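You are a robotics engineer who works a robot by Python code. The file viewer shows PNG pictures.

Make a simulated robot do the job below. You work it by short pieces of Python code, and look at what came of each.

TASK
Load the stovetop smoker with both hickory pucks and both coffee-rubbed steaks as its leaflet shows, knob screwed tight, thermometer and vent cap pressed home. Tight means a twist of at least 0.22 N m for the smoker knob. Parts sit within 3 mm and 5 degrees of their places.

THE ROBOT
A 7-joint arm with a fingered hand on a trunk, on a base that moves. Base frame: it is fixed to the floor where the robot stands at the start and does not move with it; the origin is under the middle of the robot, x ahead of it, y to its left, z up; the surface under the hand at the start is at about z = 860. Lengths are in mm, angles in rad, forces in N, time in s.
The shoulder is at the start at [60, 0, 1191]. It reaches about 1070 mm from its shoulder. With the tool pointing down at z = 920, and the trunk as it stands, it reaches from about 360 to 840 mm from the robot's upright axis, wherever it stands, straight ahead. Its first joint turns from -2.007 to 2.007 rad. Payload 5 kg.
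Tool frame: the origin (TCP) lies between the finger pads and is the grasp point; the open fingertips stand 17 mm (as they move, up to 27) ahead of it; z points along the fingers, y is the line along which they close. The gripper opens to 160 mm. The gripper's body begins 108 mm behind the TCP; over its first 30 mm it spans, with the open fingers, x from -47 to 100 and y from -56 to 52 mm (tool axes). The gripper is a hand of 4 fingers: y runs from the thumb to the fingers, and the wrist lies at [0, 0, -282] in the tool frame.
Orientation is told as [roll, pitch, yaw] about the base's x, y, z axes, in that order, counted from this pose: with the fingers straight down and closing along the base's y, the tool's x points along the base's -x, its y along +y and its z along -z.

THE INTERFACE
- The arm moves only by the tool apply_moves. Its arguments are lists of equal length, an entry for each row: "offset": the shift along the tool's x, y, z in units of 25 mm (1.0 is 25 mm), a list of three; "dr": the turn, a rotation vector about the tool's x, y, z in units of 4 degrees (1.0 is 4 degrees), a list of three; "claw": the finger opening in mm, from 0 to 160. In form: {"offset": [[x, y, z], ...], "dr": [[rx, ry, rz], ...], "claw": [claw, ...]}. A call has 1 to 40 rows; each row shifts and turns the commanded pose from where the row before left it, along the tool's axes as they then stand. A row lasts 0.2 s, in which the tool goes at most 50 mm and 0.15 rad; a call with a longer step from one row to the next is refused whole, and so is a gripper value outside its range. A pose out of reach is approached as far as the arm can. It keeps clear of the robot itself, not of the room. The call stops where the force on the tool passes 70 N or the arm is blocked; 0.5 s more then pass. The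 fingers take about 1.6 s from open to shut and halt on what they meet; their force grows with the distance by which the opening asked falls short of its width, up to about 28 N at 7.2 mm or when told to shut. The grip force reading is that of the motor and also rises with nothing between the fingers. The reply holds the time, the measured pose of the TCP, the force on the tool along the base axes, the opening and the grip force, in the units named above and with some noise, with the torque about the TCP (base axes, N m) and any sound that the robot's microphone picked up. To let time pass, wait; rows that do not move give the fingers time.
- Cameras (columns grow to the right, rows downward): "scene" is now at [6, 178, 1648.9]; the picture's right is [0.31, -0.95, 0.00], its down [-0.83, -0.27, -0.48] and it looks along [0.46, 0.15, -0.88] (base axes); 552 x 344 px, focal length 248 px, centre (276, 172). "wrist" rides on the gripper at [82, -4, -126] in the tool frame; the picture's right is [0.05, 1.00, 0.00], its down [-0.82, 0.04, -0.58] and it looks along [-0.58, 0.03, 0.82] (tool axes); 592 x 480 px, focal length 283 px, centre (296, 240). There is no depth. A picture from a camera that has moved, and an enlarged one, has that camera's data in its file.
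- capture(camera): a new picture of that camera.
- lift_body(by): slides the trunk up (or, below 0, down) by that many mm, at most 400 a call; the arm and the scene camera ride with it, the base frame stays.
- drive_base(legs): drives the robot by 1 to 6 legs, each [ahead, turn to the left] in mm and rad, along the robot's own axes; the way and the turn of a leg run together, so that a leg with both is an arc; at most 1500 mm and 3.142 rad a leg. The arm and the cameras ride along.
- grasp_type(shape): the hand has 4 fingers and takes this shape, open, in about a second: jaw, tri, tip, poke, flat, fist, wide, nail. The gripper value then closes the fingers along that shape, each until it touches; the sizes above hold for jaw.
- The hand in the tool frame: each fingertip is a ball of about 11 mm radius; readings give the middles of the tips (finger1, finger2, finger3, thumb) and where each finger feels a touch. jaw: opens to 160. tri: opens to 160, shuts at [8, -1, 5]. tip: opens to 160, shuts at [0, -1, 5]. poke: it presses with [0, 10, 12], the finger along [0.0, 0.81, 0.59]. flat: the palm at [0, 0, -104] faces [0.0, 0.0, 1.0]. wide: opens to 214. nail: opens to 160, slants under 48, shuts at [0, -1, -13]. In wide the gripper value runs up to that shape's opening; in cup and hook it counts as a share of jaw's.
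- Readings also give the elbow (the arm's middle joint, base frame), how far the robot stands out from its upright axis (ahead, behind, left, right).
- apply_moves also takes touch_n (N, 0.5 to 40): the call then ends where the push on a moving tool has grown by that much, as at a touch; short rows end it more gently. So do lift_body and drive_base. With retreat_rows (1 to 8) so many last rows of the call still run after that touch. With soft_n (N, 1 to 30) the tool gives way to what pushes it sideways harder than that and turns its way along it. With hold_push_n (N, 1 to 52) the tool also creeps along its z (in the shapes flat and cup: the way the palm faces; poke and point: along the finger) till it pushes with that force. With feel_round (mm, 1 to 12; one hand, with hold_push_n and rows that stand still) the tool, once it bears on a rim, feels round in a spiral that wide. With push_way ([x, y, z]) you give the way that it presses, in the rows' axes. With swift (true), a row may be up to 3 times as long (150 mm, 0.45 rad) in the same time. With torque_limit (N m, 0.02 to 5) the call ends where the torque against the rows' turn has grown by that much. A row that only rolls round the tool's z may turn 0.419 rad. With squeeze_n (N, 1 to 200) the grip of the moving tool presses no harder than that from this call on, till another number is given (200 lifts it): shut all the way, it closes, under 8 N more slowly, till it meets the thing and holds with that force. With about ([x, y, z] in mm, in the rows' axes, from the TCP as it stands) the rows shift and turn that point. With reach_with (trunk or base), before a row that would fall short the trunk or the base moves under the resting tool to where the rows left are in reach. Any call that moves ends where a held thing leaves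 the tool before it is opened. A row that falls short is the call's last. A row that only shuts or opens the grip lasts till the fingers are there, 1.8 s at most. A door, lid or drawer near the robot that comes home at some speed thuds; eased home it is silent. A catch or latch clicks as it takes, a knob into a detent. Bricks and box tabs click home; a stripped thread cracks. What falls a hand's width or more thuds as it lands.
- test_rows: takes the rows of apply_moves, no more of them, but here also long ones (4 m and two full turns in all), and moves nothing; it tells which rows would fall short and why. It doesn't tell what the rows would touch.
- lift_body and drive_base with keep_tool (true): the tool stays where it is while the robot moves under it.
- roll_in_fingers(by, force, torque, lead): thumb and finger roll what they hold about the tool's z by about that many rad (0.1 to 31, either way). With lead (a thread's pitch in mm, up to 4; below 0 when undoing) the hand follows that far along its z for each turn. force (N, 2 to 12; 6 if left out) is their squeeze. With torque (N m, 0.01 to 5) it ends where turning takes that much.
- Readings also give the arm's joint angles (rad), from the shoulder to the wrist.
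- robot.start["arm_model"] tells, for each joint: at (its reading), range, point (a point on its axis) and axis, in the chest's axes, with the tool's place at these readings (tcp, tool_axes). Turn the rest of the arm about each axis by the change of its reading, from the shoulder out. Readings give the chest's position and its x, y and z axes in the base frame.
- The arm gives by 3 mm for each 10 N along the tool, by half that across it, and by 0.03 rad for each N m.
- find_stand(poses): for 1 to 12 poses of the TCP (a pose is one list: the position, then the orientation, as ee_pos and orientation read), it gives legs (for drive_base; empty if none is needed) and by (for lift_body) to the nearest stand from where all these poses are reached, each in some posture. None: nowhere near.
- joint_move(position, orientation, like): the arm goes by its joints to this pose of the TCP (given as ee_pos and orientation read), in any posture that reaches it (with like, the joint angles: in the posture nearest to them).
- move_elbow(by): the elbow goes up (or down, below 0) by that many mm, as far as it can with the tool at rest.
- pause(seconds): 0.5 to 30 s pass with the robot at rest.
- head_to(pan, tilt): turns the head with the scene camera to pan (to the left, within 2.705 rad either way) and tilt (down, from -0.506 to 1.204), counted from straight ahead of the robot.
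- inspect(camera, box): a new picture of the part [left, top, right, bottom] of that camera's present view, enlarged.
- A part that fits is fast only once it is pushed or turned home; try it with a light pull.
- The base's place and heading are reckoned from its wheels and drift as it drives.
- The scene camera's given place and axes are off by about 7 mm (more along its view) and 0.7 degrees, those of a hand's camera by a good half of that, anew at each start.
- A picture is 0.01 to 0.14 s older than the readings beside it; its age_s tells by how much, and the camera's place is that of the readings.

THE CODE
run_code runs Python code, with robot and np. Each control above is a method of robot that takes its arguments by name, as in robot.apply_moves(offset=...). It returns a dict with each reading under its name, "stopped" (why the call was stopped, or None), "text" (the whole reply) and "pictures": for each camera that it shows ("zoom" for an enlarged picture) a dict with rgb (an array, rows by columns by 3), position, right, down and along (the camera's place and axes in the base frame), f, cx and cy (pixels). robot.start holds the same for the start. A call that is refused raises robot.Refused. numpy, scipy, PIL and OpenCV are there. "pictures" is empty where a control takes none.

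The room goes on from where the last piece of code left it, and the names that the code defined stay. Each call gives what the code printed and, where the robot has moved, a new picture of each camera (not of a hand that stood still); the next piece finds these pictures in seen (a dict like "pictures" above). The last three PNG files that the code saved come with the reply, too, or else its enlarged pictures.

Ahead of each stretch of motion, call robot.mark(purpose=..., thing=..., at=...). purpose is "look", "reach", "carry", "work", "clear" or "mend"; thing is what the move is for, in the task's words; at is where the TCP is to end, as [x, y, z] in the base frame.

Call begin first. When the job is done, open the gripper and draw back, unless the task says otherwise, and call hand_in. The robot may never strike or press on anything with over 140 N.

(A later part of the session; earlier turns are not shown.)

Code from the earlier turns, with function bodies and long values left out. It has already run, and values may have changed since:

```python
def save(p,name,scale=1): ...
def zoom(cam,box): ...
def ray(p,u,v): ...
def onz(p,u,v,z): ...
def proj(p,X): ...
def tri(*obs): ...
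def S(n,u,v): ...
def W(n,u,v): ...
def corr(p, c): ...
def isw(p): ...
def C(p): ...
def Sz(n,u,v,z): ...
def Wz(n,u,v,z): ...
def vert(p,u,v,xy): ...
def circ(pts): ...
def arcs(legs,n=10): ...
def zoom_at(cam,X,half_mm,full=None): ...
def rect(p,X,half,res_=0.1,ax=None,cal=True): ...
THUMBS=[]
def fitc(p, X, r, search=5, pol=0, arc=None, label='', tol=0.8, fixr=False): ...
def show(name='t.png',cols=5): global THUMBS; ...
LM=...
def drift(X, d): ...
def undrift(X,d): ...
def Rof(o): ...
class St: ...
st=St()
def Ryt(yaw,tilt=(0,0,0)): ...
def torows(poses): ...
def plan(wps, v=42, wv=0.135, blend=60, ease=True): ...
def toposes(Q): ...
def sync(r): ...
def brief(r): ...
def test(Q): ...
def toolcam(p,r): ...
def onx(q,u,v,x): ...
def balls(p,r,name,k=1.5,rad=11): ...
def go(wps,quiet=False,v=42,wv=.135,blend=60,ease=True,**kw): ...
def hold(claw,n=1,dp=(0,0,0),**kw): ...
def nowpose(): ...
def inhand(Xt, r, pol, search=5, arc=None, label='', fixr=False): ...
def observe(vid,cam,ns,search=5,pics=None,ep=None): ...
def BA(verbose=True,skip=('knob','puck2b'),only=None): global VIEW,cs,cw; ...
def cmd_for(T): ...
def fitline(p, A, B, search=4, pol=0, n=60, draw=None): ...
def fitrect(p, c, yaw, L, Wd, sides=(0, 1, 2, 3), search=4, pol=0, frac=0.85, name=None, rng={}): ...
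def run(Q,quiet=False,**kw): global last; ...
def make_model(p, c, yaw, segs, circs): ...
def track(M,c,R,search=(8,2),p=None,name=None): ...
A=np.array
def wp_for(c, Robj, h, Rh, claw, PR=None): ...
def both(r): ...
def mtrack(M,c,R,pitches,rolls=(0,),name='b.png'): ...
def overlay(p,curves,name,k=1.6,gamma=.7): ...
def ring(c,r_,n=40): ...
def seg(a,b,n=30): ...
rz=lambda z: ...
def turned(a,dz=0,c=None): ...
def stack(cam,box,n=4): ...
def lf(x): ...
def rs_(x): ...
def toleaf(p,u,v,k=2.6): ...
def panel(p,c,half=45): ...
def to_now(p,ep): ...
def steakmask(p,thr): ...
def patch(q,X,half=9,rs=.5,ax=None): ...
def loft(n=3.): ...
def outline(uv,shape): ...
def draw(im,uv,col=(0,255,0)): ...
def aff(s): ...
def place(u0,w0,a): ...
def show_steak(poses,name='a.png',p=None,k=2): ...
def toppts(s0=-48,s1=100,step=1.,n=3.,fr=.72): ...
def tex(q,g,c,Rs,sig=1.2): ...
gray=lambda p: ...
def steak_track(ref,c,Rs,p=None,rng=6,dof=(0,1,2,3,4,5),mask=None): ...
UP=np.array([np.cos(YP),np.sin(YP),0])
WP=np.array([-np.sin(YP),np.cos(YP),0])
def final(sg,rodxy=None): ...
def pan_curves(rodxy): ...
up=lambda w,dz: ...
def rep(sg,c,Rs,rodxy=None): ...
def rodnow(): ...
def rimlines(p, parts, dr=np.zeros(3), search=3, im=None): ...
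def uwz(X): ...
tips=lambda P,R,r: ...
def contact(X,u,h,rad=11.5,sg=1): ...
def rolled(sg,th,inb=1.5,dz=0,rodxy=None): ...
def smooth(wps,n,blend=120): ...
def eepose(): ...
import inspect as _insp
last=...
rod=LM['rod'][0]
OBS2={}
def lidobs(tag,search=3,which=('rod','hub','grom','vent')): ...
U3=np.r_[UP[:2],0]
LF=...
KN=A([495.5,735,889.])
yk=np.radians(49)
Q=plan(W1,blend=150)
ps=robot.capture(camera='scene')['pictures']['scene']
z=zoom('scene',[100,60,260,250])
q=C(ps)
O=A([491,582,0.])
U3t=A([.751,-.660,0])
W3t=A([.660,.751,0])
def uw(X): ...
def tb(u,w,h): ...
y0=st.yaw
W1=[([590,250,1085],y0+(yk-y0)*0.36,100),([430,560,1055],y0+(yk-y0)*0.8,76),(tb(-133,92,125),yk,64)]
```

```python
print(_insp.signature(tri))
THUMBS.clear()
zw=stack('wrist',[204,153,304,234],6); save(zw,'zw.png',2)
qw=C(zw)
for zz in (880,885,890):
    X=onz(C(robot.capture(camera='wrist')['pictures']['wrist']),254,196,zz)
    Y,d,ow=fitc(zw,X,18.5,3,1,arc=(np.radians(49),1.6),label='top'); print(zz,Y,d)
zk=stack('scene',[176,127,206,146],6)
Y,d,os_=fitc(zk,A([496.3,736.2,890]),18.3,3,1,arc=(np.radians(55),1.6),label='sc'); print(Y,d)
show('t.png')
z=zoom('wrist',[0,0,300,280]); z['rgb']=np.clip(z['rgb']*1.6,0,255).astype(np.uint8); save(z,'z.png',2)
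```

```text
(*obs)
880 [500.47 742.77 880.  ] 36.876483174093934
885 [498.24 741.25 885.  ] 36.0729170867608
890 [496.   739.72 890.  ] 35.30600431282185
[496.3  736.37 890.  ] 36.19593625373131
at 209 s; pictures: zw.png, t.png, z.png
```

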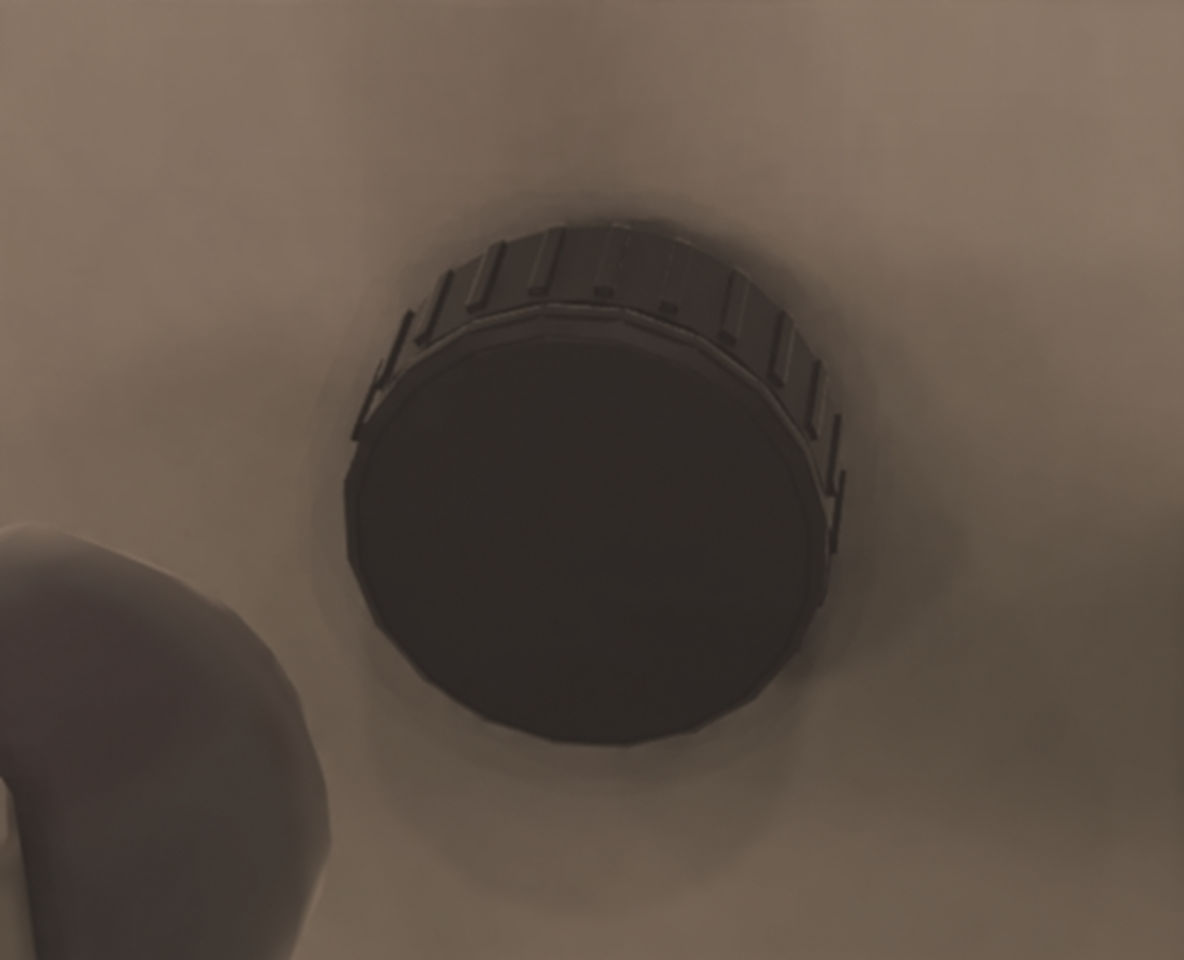

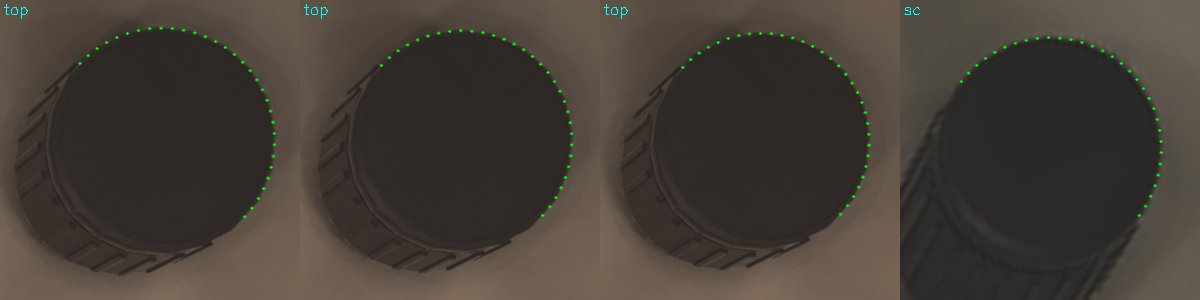

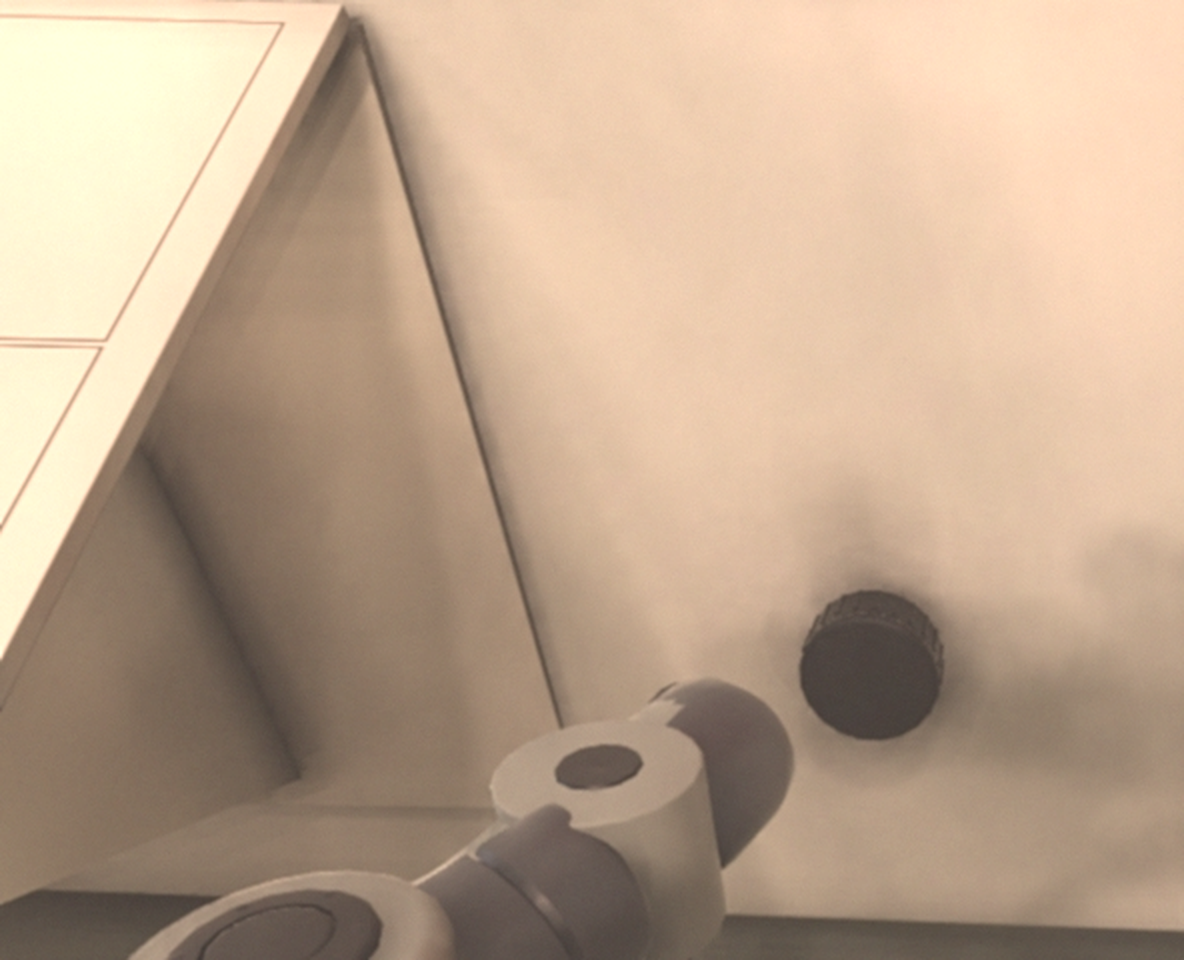

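```python
KN=A([499.0,741.7,883.3])
Rk=Ryt(yk,[-0.03,0,0])
Tk=KN-Rk@A([8,1.5,0]); Tk[2]=881.5
c=cmd_for(Tk+[0,0,30]); print(c-st.p, c-(Tk+[0,0,30]))
mid=st.p+(c-st.p)*A([0.6,0.6,0.45])
r=go([(mid,yk,62,[-0.02,0,0]),(c+[0,0,8],yk,60,[-0.03,0,0]),(c,yk,60,[-0.03,0,0])],v=30,blend=25)
THUMBS.clear()
full=robot.capture(camera='wrist')['pictures']['wrist']
Y,d,ow2=fitc(zoom_at('wrist',KN,28,full),KN,18.2,4,1,arc=(np.radians(49),1.5),label='top'); print(Y,d)
print('tri w-w',tri(ow,ow2),'tri w-s',tri(os_,ow2))
P,R=nowpose(); print(P,R.T@(Y-P)); show('t.png')
```

```text
[ 54.71   9.71 -74.03] [ 1.16  1.83 -2.03]
time: 210.9
ee_pos: [503.6, 748.1, 911.1]
orientation: [0.033, -0.003, 0.86]
ft_force: [-0.7, 0.4, -0.1]
torque: [0.01, 0.0, -0.03]
grip_width: 60.8
finger_force: 0.0
fingertips: [[29.6, 41.9, 6.4], [0.0, 40.1, 6.5], [-30.5, 125.1, -15.4], [-0.5, -43.7, 4.7]]
joint angles: [-0.33, 1.208, 0.134, 0.719, -0.51, 1.428, -1.578]
joints allow a turn about the tool's z of: [4.887, -1.571]
meas-cmd [-2.94 -0.48  1.63] [0.24 0.02 0.27] stopped None
[500.01 741.44 883.3 ] 36.383319726623924
tri w-w (array([503.71, 742.58, 876.51]), [0.27, 0.27]) tri w-s (array([514.8 , 746.74, 860.61]), [6.46, 6.46])
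[503.34 748.04 909.55] [ 7.18 -2.67 26.17]
at 211 s; pictures: scene, wrist, t.png
```

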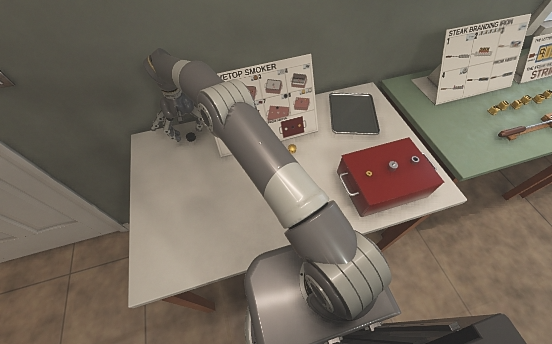

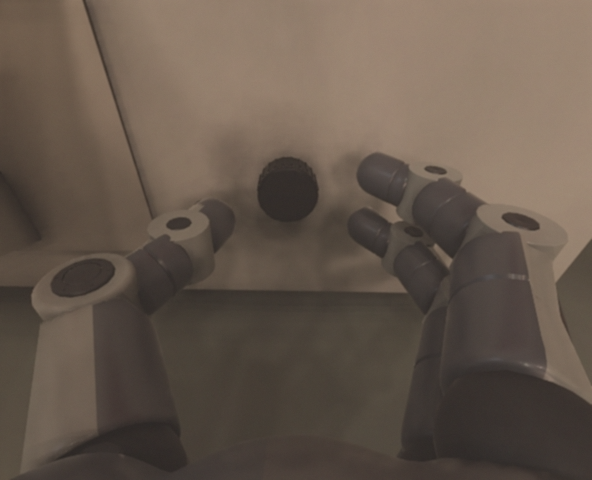

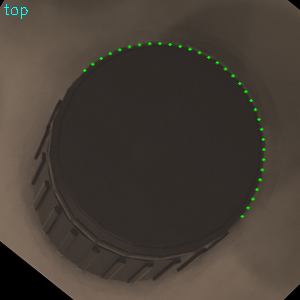

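```python
KN=Y.copy()
Tk=KN-R@A([8,0,-2.3]); c=cmd_for(Tk); print(Tk,c-st.p)
r=go([(c,yk,52,[-0.03,0,0])],v=14,touch_n=8)
if not r['stopped']:
    r=hold(0,1,squeeze_n=16,quiet=True); r=hold(0,6)
```

```text
[505.19 747.54 881.01] [  1.85  -0.5  -28.54]
time: 212.5
ee_pos: [506.1, 746.0, 883.0]
orientation: [0.033, -0.003, 0.86]
ft_force: [0.2, -0.8, -0.1]
torque: [0.01, 0.01, 0.02]
grip_width: 52.2
finger_force: 0.1
fingertips: [[30.4, 36.8, 6.1], [-0.5, 36.8, 5.9], [-30.5, 125.1, -15.4], [-0.4, -39.3, 3.9]]
joint angles: [-0.325, 1.246, 0.138, 0.719, -0.499, 1.379, -1.562]
joints allow a turn about the tool's z of: [4.887, -1.571]
meas-cmd [-2.29 -2.08  2.07] [0.24 0.02 0.27] stopped None
time: 215.5
ee_pos: [506.0, 746.0, 883.2]
orientation: [0.033, -0.005, 0.86]
ft_force: [0.7, 1.2, 0.2]
mean force: [0.17, -0.02, 0.16]
torque: [0.04, -0.03, 0.01]
grip_width: 23.6
finger_force: 11.0
fingertips: [[30.4, 8.8, 6.3], [0.7, 25.3, 5.7], [-30.7, 107.3, -0.3], [-0.5, -28.1, 3.9]]
touch: [[23.0, 6.1, 4.9], [1.3, 16.9, 5.4], -, [1.6, -18.2, 4.0]]
joint angles: [-0.325, 1.244, 0.138, 0.721, -0.499, 1.377, -1.562]
joints allow a turn about the tool's z of: [4.887, -1.571]
meas-cmd [-2.39 -2.08  2.27] [ 0.33 -0.06  0.27] stopped None
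at 216 s; pictures: scene, wrist
```

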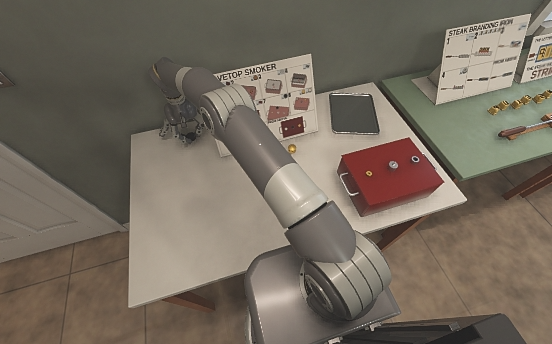

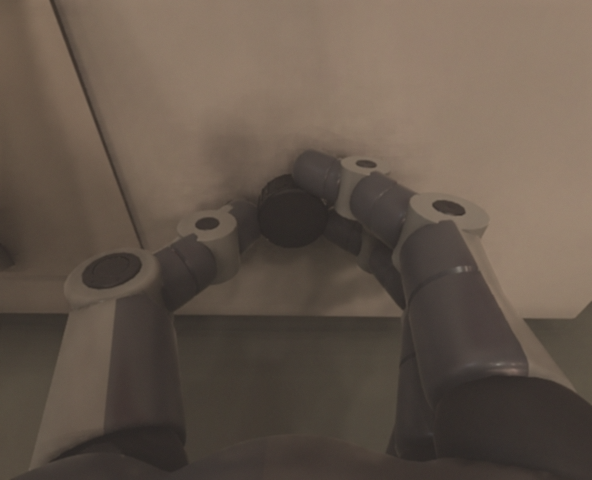

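```python
THUMBS.clear()
P,R=nowpose(); X=P+R@A([6,-0.6,0]); X[2]=883.3+(P[2]-(last['ee_pos'][2]-1.5))
print(P,last['ee_pos'])
def knobfit(X,search=3,label='k',arcc=None):
    P,R=nowpose(); a=np.arctan2(-R[1,0],-R[0,0])
    ps_=[zoom_at('wrist',X,26) for i in range(4)]; p=dict(ps_[0]); p['rgb']=np.clip(np.mean([q['rgb'] for q in ps_],0)*1.8,0,255).round().astype(np.uint8)
    Y,d,o=fitc(p,X,18.2,search,1,arc=(a-0.3 if arcc is None else a+arcc,1.2),label=label)
    return Y,d,R.T@(Y-P),p
Y,d,h,p=knobfit(X); print(Y,d,h)
save(p,'z.png',2); show('t.png')
RhK=R.T.copy()
```

```text
[506.19 746.32 880.24] [506.0, 746.0, 883.2]
[501.28 741.07 881.84] 35.29511369080701 [ 7.18  0.33 -1.6 ]
at 216 s; pictures: z.png, t.png
```

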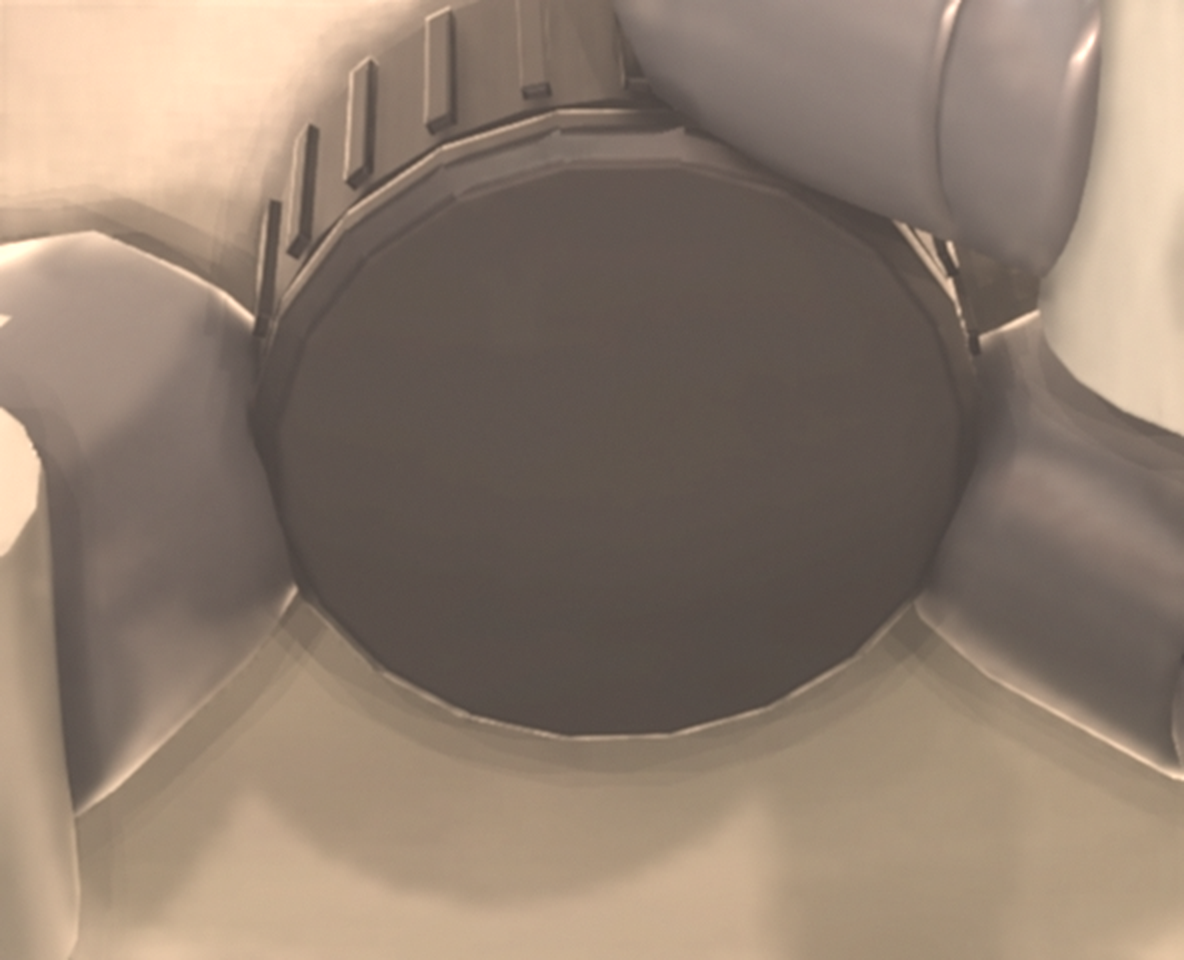

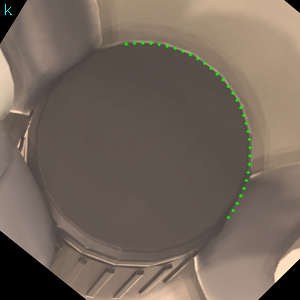

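```python
hK=A([6.7,-0.1,-1.4]); tK=A([-0.03,0,0])
y1=np.radians(40)
rod=LM['rod'][0]
Rr=Ryt(y1,[-0.033,0,0]); Tr=np.r_[rod[:2],1057]-Rr@hK
robot.mark(purpose='carry',thing='smoker knob',at=[round(Tr[0],1),round(Tr[1],1),1012])
p0=st.p.copy()
Wc=[(p0+[0,0,50],yk,0,tK),(tb(-132,85,135),yk,0,tK),([425,560,1050],yk,0,tK),([610,230,1090],y1+.05,0,tK),(Tr+[1.2,1.2,22],y1,0,tK),(Tr+[1.2,1.2,0],y1,0,tK)]
Q=plan(Wc,blend=110); test(Q)
print(np.round([uw(q[:3]) for q in Q[:12]]))
r=run(Q)
```

```text
25 every row is in reach
fingertips at the last pose, as now bent (base frame): [[680.0, -8.0, 1050.0], [692.0, 25.0, 1050.0], [663.0, 106.0, 1060.0], [727.0, -17.0, 1051.0]]
[[ -97.  136.   39.]
 [-101.  130.   70.]
 [-114.  111.  103.]
 [-118.   81.  129.]
 [-105.   48.  148.]
 [ -85.   15.  162.]
 [ -62.  -15.  174.]
 [ -33.  -42.  184.]
 [  -1.  -65.  192.]
 [  35.  -83.  199.]
 [  72.  -98.  204.]
 [ 110. -111.  208.]]
time: 221.0
ee_pos: [709.3, 2.5, 1055.6]
orientation: [0.035, 0.003, 0.701]
ft_force: [-1.2, 0.4, 0.5]
torque: [0.0, -0.02, 0.0]
grip_width: 21.9
finger_force: 11.1
fingertips: [[30.4, 8.8, 6.3], [0.7, 25.3, 5.7], [-30.1, 108.0, -1.1], [-0.2, -27.5, 3.6]]
touch: [[21.8, 5.0, 6.7], [0.5, 17.8, 4.2], -, [1.9, -17.6, 4.3]]
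joint angles: [0.668, 0.262, -0.281, 2.005, -0.169, 1.07, -2.724]
joints allow a turn about the tool's z of: [6.283, -0.349]
meas-cmd [-0.92 -3.37 -0.  ] [0.11 0.32 0.16] stopped None
at 221 s; pictures: scene, wrist
```

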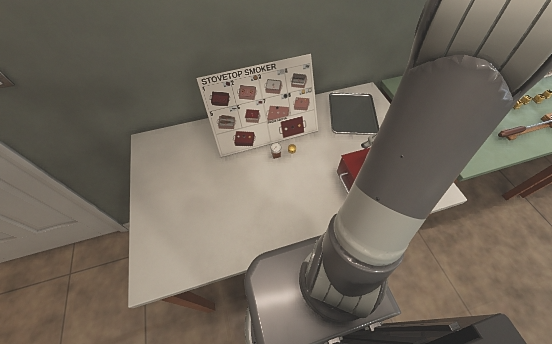

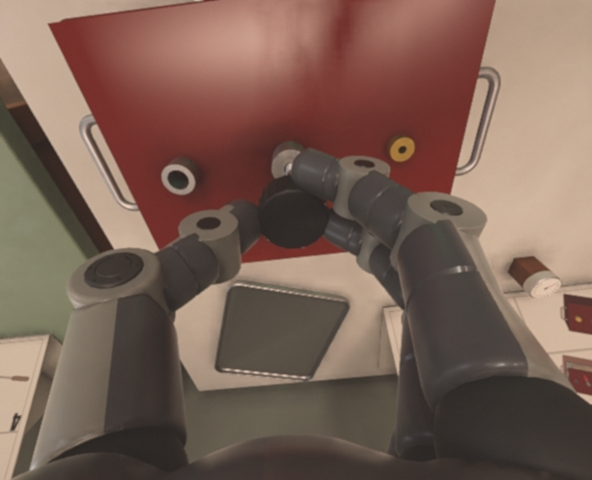

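```python
THUMBS.clear()
o=lidobs('b',which=('grom','vent'))
P,R=nowpose(); print('P',P,'ee',last['ee_pos'])
zr=stack('wrist',[240,128,340,209],4); save(zr,'z.png',2)
Y,d,orod=fitc(zr,rod,2.9,2.5,-1,label='rod'); print('rod',Y,d)
Yh,dh,ohub=fitc(zr,LF['hub'][0],14,3,-1,arc=(np.radians(260),1.0),label='hub',fixr=True); print('hub',Yh,dh)
X=P+R@hK; Yk,dk,h,p=knobfit(X); print('knob',Yk,dk,h)
print('mid',(o['grom'][0]+o['vent'][0])/2, 'sep',np.linalg.norm((o['grom'][0]-o['vent'][0])[:2]))
for n in ('grom','vent'): print(n,tri(OBS2['a'][n][2],o[n][2]))
print('rod',tri(OBS2['a']['rod'][2],orod))
show('t.png'); save(p,'k.png',2)
```

```text
grom [639.39  57.93 968.7 ] [-0.77  1.7   0.  ] 18.15
vent [769.16 -54.66 976.6 ] [1.34 1.06 0.  ] 24.24
P [ 708.61    4.07 1055.66] ee [709.3, 2.5, 1055.6]
rod [701.76  -1.66 994.29] 5.909972005026661
hub [704.21   1.56 980.7 ] 28.00067053236518
knob [ 703.2     0.42 1057.08] 35.19170440508329 [ 6.5   0.73 -1.37]
mid [704.27   1.64 972.65] sep 171.8075871448804
grom (array([639.43,  57.21, 968.23]), [1.53, 1.53])
vent (array([768.76, -55.21, 976.45]), [1.91, 1.91])
rod (array([702.7 ,  -1.25, 990.17]), [1.92, 1.92])
at 221 s; pictures: z.png, t.png, k.png
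```

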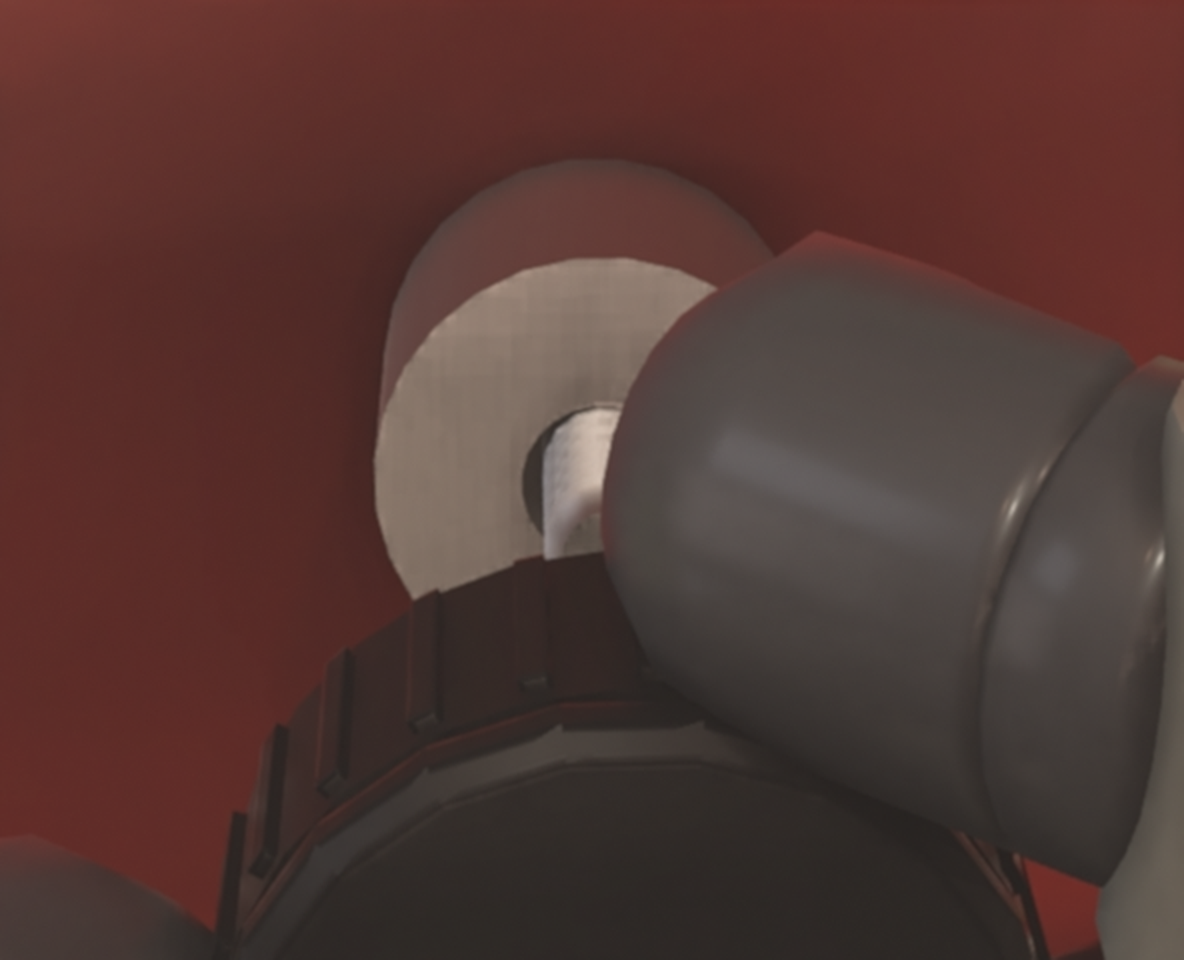

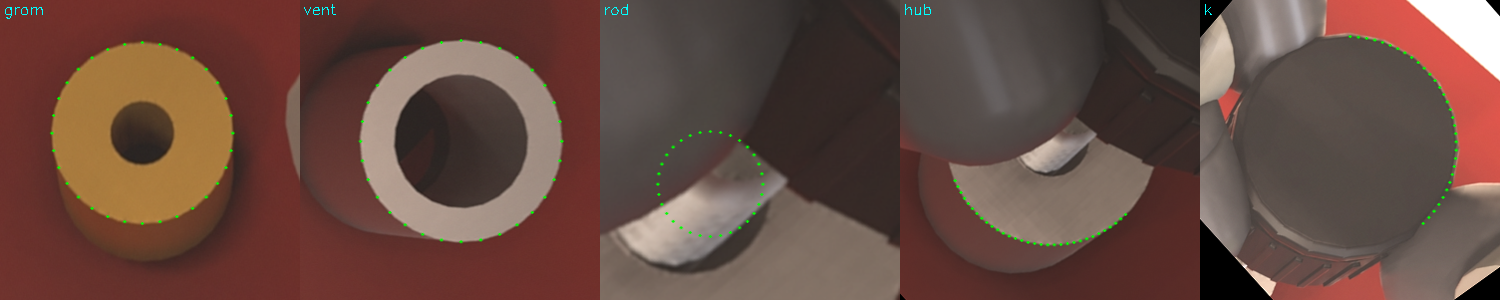

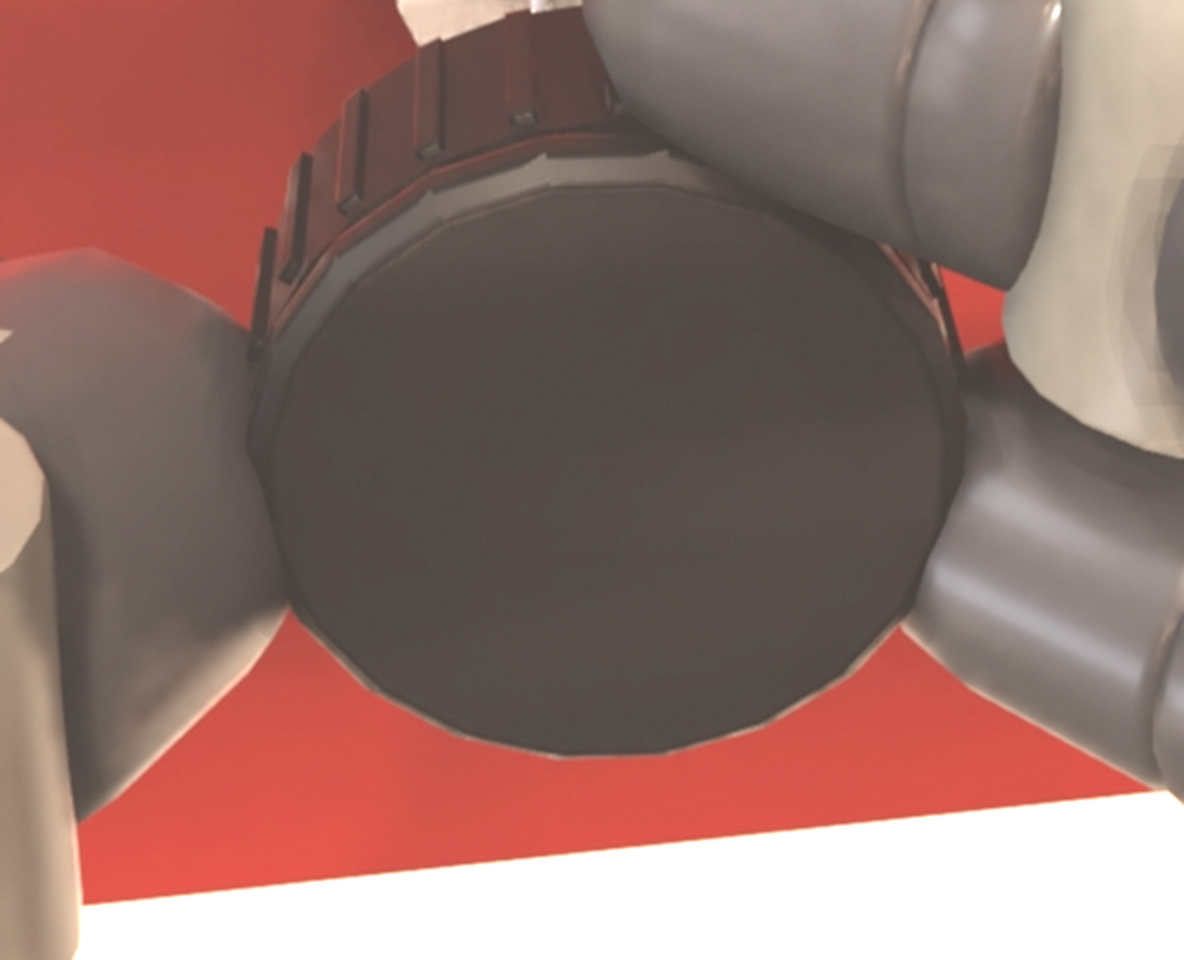

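```python
def lidframe(o,sep=170.0):
    # hub place (at the mean height of grommet and vent) with the depth taken from their known spacing
    g,v=o['grom'][0],o['vent'][0]; cam=C(o['grom'][2][0])['position']; k=sep/np.linalg.norm((g-v)[:2])
    g2,v2=cam+(g-cam)*k,cam+(v-cam)*k
    return (g2+v2)/2,g2,v2
for t in 'ab': print(t,lidframe(OBS2[t]))
c=st.p+[-0.3,0.3,-32]
r=go([(c,y1,0,[-0.033,0,0])],v=16)
THUMBS.clear()
o=lidobs('c',which=('grom','vent')); m,g2,v2=lidframe(o)
P,R=nowpose(); Yk,dk,h,p=knobfit(P+R@hK); print('P',P,'knob',Yk,h,'hub',m,'knob-hub',Yk-m)
show('t.png')
```

```text
a (array([704.61,   1.21, 973.6 ]), array([640.41,  56.92, 969.67]), array([768.8 , -54.51, 977.54]))
b (array([703.69,   1.05, 974.84]), array([639.49,  56.76, 970.94]), array([767.89, -54.65, 978.75]))
time: 222.3
ee_pos: [708.4, 3.5, 1023.4]
orientation: [0.031, 0.004, 0.698]
ft_force: [-0.3, 0.1, -0.1]
torque: [0.0, -0.02, 0.02]
grip_width: 21.9
finger_force: 11.3
fingertips: [[30.4, 8.8, 6.3], [0.7, 25.3, 5.7], [-30.1, 108.0, -1.1], [-0.2, -27.5, 3.6]]
touch: [[21.7, 4.6, 5.9], [0.9, 17.2, 4.7], -, [2.6, -17.0, 3.5]]
joint angles: [0.675, 0.312, -0.271, 2.032, -0.122, 0.979, -2.71]
joints allow a turn about the tool's z of: [6.283, -0.349]
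meas-cmd [-1.52 -2.67 -0.2 ] [-0.24  0.1  -0.01] stopped None
grom [640.17  56.64 968.7 ] [0.02 0.41 0.  ] 18.0
vent [769.1  -55.01 976.6 ] [1.28 0.72 0.  ] 24.06
P [ 709.97    5.74 1022.43] knob [ 704.59    2.1  1023.85] [ 6.47  0.72 -1.37] hub [704.46   0.65 973.22] knob-hub [ 0.13  1.45 50.63]
at 222 s; pictures: scene, wrist, t.png
```

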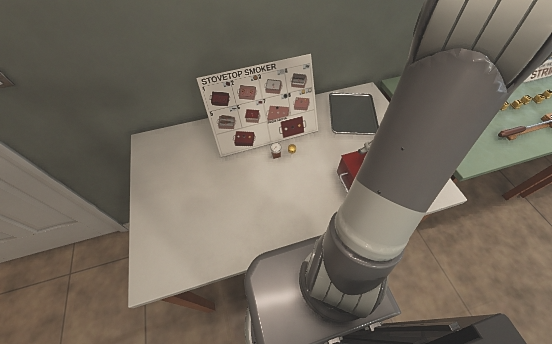

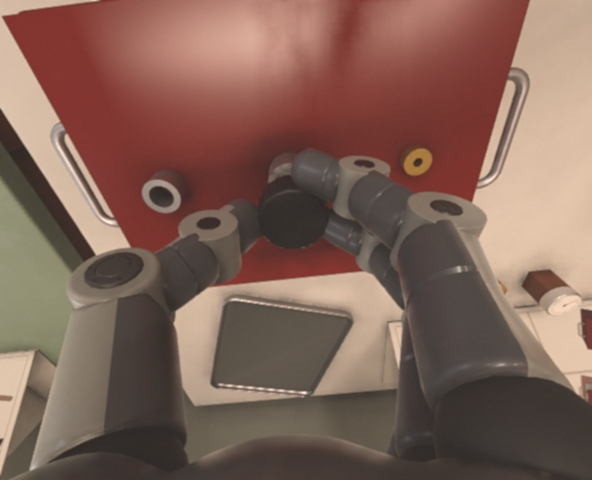

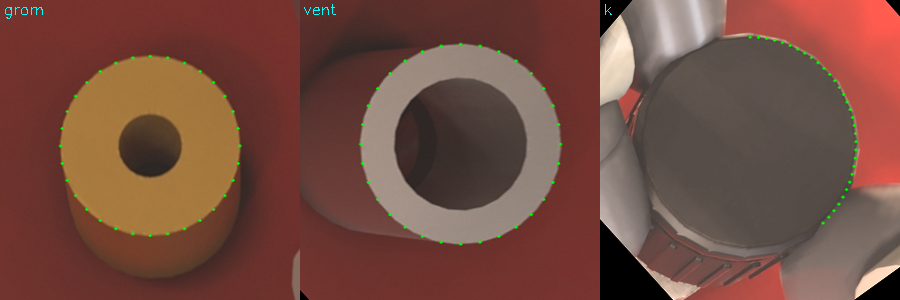

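```python
p0=st.p.copy(); d=A([-0.8,-1.5,0])
Q=np.array([np.r_[p0+d*min(1,i/1.0)+A([0,0,-1.5*i]),y1,0,-0.033,0,0] for i in range(1,15)])
r=run(Q,touch_n=4)
THUMBS.clear()
o=lidobs('d',which=('grom','vent')); m,g2,v2=lidframe(o)
P,R=nowpose(); Yk,dk,h,p=knobfit(P+R@hK); print('P',P,'knob',Yk,h,'hub',m,'knob-hub',Yk-m)
zr=stack('wrist',[230,140,370,254],3); zr['rgb']=np.clip(zr['rgb']*1.6,0,255).astype(np.uint8); save(zr,'z.png',2)
```

```text
time: 225.1
ee_pos: [707.7, 2.1, 1009.2]
orientation: [0.031, 0.004, 0.698]
ft_force: [1.2, -2.8, -1.7]
torque: [0.01, -0.05, 0.01]
grip_width: 21.4
finger_force: 13.7
fingertips: [[30.6, 7.6, 6.4], [-0.3, 25.7, 6.0], [-30.1, 108.0, -1.1], [0.0, -28.1, 3.6]]
touch: [[23.0, 4.4, 6.8], [0.2, 17.2, 4.1], -, [2.1, -17.9, 5.2]]
joint angles: [0.682, 0.332, -0.265, 2.047, -0.099, 0.935, -2.709]
joints allow a turn about the tool's z of: [6.283, -0.349]
stopped in row 11: the force on the tool changed by as much as was asked; the commanded pose now lies on the row's line, as far along as the tool got
meas-cmd [-1.42 -2.57  0.  ] [-0.24  0.1  -0.01] stopped stopped in row 11: the force on the tool changed by as much as was asked; the commanded pose now lies on the row's line, as far along as the tool got
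grom [639.23  56.99 968.7 ] [-0.92  0.76  0.  ] 18.08
vent [768.53 -55.22 976.6 ] [0.72 0.5  0.  ] 24.13
P [ 707.7     4.2  1008.92] knob [ 702.48    0.09 1010.33] [ 6.64  0.25 -1.39] hub [703.49   0.5  973.78] knob-hub [-1.01 -0.41 36.55]
at 225 s; pictures: scene, wrist, z.png
```

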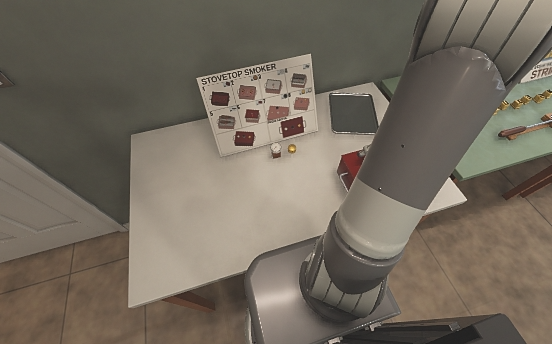

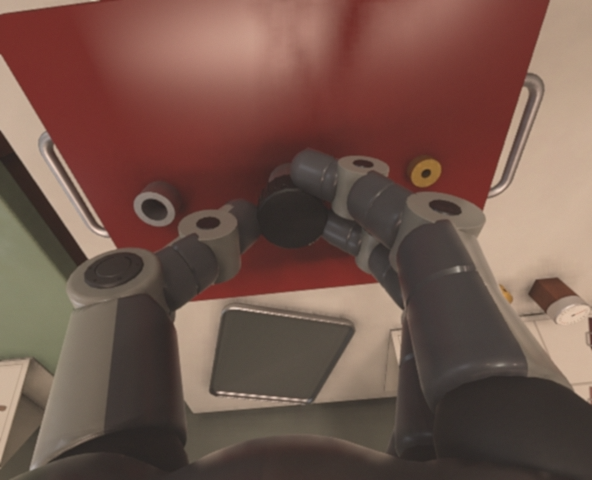

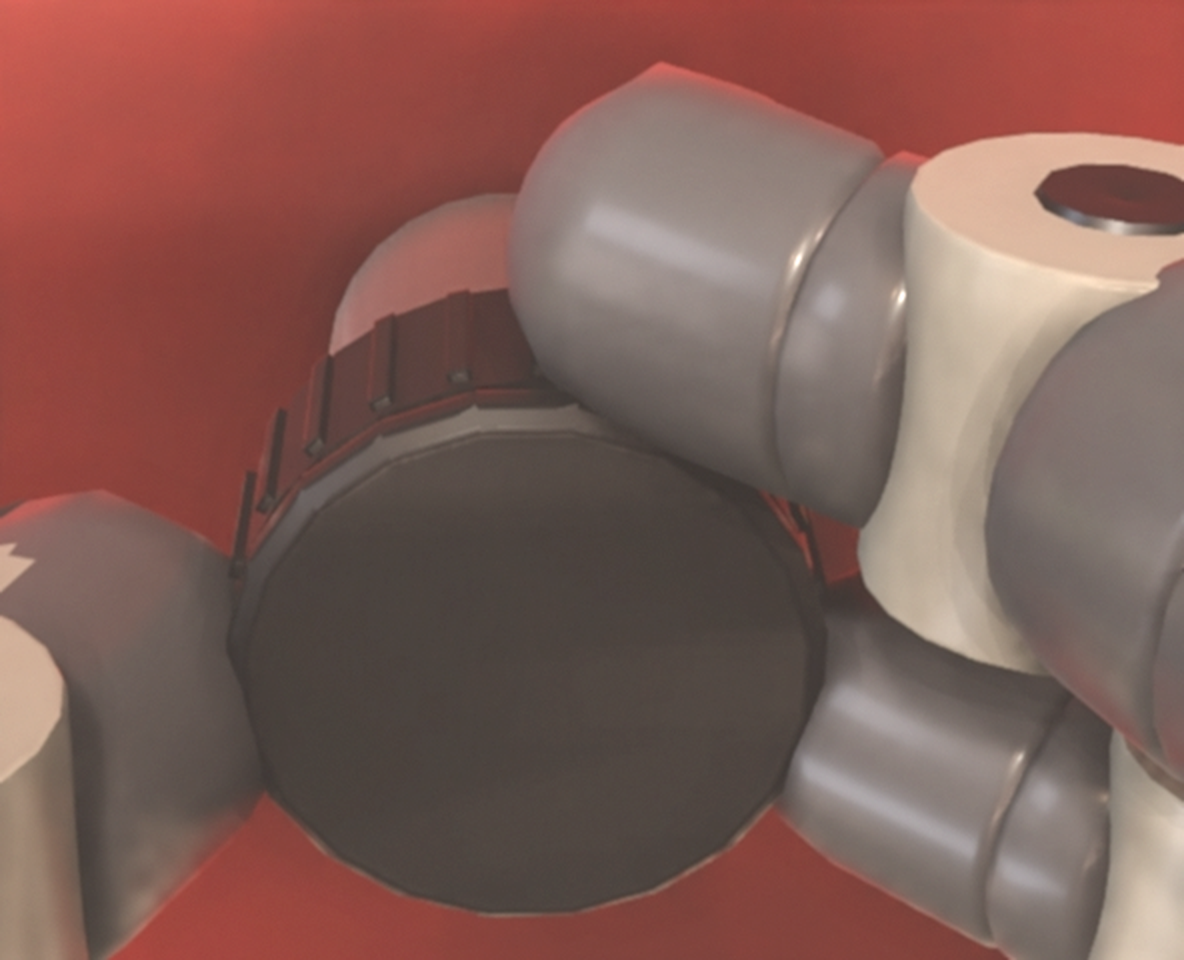

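```python
robot.mark(purpose='work',thing='smoker knob',at=[704,0,1005])
hP=A([6.6,0.4,5.0])
def turn(steps,claw=0,h=None,first=None,shift=None,**kw):
    # rows that roll about the tool's z through the point h; keeps the tracked pose
    global last
    h=hP if h is None else h
    dr=[];off=[]
    if first is not None:
        dr.append((np.degrees(first)/4).tolist()); off.append((st.R.T@A(shift if shift is not None else [0,0,0.])/25).tolist())
    for s in steps: dr.append([0,0,float(np.degrees(s)/4)]); off.append([0,0,0])
    piv=st.p+st.R@h+(A(shift) if shift is not None else 0); yaw0=st.yaw
    r=robot.apply_moves(offset=off,dr=dr,claw=[claw]*len(dr),about=list(map(float,h)),**kw); last=r
    tot=float(np.sum(steps)); yaw=yaw0-tot
    if r['stopped']:
        c=[r['orientation'][2]+2*np.pi*k for k in range(-3,4)]; lo,hi=sorted([yaw0,yaw]); yaw=min(c,key=lambda a:max(lo-a,a-hi,0))
    st.yaw=yaw; st.tilt=np.zeros(3); st.R=Ryt(yaw); st.claw=claw; st.p=piv-st.R@h
    if 'hold_push_n' in kw: st.p[2]=r['ee_pos'][2]-r['ft_force'][2]*0.3
    brief(r); return r
r=turn([0.1,0.18]+[0.25]*10+[0.15],first=A([0.033,0,0]),shift=[0.2,-0.6,0],hold_push_n=3,torque_limit=0.25)
def kcheck(tag):
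    THUMBS.clear()
    P,R=nowpose(); Yk,dk,h,p=knobfit(P+R@hK); print('P',P,'knob',Yk,h)
    try:
        o=lidobs(tag,which=('grom','vent')); m,g2,v2=lidframe(o); print('hub',m,'knob-hub',Yk-m,'lid yaw',np.degrees(np.arctan2(*(v2-g2)[1::-1])))
    except Exception as e: print(e)
    show('t.png')
kcheck('e')
```

```text
time: 228.3
ee_pos: [700.9, -3.8, 1008.9]
orientation: [0.002, 0.002, -2.237]
ft_force: [1.9, -1.2, 3.3]
torque: [-0.04, -0.06, 0.02]
grip_width: 22.1
finger_force: 15.9
fingertips: [[30.6, 7.6, 6.4], [-0.2, 25.5, 5.4], [-30.1, 108.0, -1.1], [-0.1, -26.8, 3.9]]
touch: [[22.0, 5.3, 5.9], [0.6, 18.0, 4.4], -, [0.9, -17.4, 4.3]]
joint angles: [0.154, 0.428, -0.888, 2.098, 0.208, 0.951, -0.059]
joints allow a turn about the tool's z of: [4.712, -3.316]
meas-cmd [1.36 0.9  0.99] [ 0.02 -0.16 -0.29] stopped None
P [ 698.82   -3.33 1007.48] knob [ 703.39    1.04 1008.9 ] [ 6.27  0.89 -1.4 ]
grom [639.39  57.26 968.7 ] [-0.77  1.03  0.  ] 18.1
vent [768.69 -54.9  976.6 ] [0.87 0.82 0.  ] 24.12
hub [704.34   1.6  973.75] knob-hub [-0.96 -0.56 35.15] lid yaw -40.94062954968565
at 228 s; pictures: scene, wrist, t.png
```

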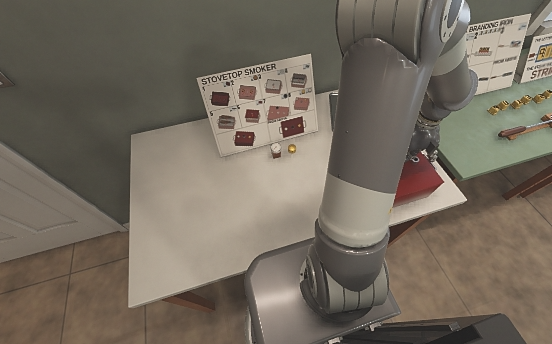

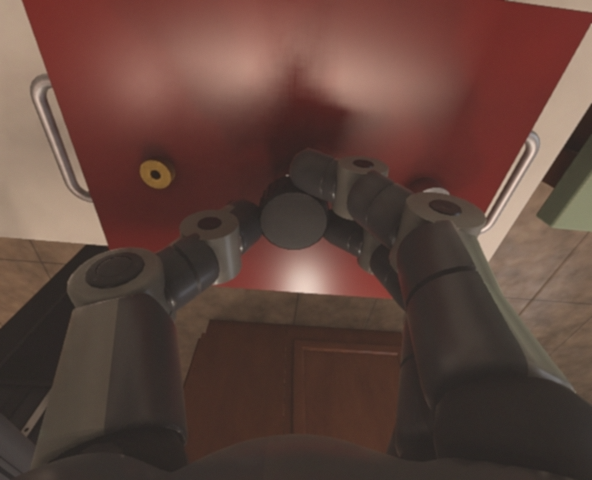

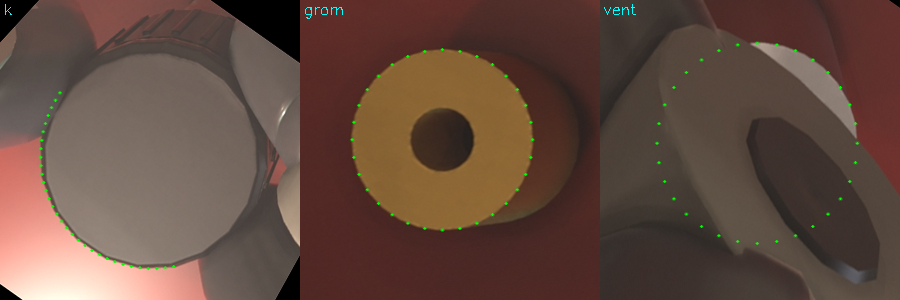

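```python
r=turn([0.12,0.2]+[0.25]*11+[0.15],hold_push_n=3,torque_limit=0.25)
kcheck('f')
```

```text
time: 231.6
ee_pos: [707.3, 3.7, 1006.7]
orientation: [0.007, 0.001, 0.83]
ft_force: [0.7, -2.9, 1.7]
torque: [-0.03, 0.02, 0.07]
grip_width: 22.0
finger_force: 16.1
fingertips: [[30.6, 7.6, 6.4], [-0.4, 25.0, 4.3], [-30.1, 108.0, -1.1], [-0.1, -26.8, 3.9]]
touch: [[23.7, 5.1, 5.5], [0.9, 18.5, 5.1], -, [1.6, -17.7, 3.9]]
joint angles: [-0.183, 1.105, -1.552, 2.066, 0.682, 1.606, 2.424]
joints allow a turn about the tool's z of: [1.396, -6.283]
meas-cmd [-1.35 -1.17  0.51] [ 0.23  0.33 -0.08] stopped None
P [ 707.      3.55 1006.3 ] knob [ 702.42   -0.44 1007.7 ] [ 6.04  0.69 -1.39]
grom [638.71  55.56 968.7 ] [-1.44 -0.68  0.  ] 17.94
vent [767.63 -56.05 976.6 ] [-0.19 -0.32  0.  ] 24.01
hub [703.02  -0.42 973.13] knob-hub [-0.6  -0.02 34.57] lid yaw -40.884297307649824
at 232 s; pictures: scene, wrist, t.png
```

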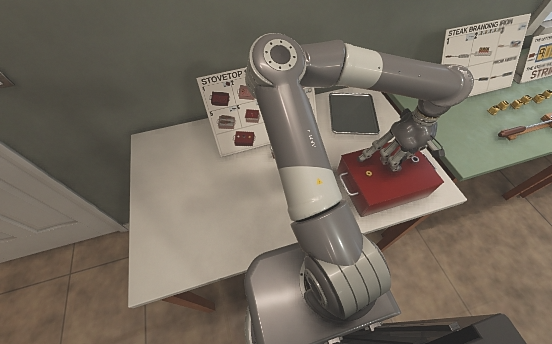

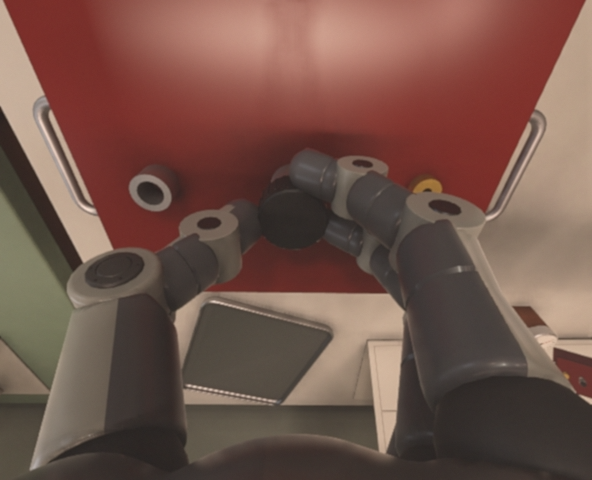

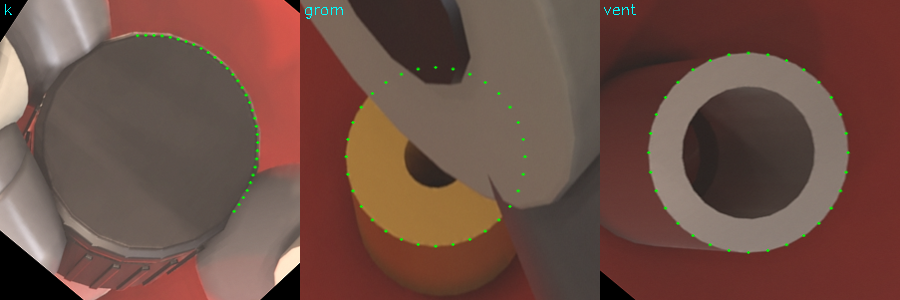

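```python
print(last['elbow'])
r=hold(50,1,quiet=True); print(r['grip_width'],r.get('touch'))
r=turn([-0.15,-0.3]+[-0.4]*13+[-0.25,-0.1],claw=50)
P,R=nowpose(); THUMBS.clear(); Yk,dk,h,p=knobfit(np.r_[703.2,0.3,P[2]+1.0]); print('P',P,'knob',Yk,h); show('t.png')
```

```text
[464.2, 301.5, 1367.0]
51.3 None
Traceback (most recent call last):
  File "code118", line 3, in <module>
    r=turn([-0.15,-0.3]+[-0.4]*13+[-0.25,-0.1],claw=50)
  File "code116", line 12, in turn
    r=robot.apply_moves(offset=off,dr=dr,claw=[claw]*len(dr),about=list(map(float,h)),**kw); last=r
Refused: row 3 steps farther than a row can; nothing moved
at 234 s; pictures: scene, wrist
```

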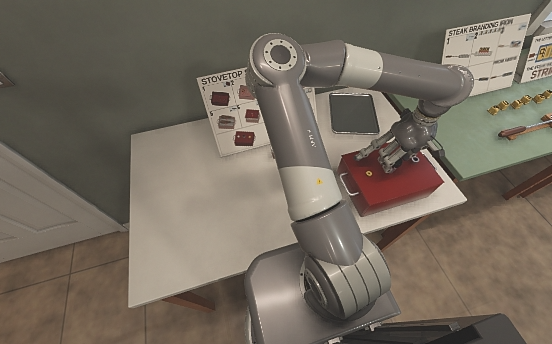

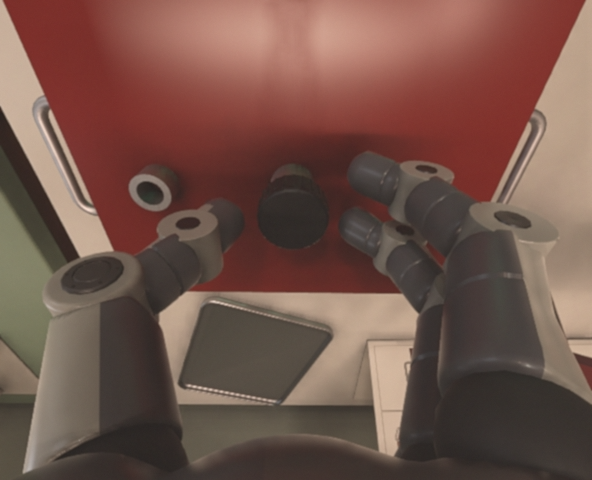

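```python
r=turn([-0.15]+[-0.295]*19+[-0.15],claw=50)
P,R=nowpose(); THUMBS.clear(); Yk,dk,h,p=knobfit(np.r_[703.2,0.3,P[2]+1.0]); print('P',P,'knob',Yk,h); show('t.png')
print(last['elbow'])
```

```text
time: 238.2
ee_pos: [709.2, 3.0, 1006.0]
orientation: [0.005, 0.005, 0.462]
ft_force: [0.8, -0.1, 0.4]
torque: [-0.01, 0.02, 0.01]
grip_width: 51.4
finger_force: 0.1
fingertips: [[30.2, 34.9, 6.2], [-0.1, 36.1, 5.5], [-30.0, 125.4, -15.5], [0.7, -37.9, 3.9]]
joint angles: [0.679, 0.33, -0.251, 2.065, -0.119, 0.894, -2.419]
joints allow a turn about the tool's z of: [6.283, -0.698]
meas-cmd [-0.81  0.21 -0.19] [0.13 0.38 0.51] stopped None
P [ 708.97    4.42 1005.26] knob [ 704.68    1.17 1006.26] [ 5.29 -1.   -0.97]
[414.2, 43.0, 1546.2]
at 238 s; pictures: scene, wrist, t.png
```

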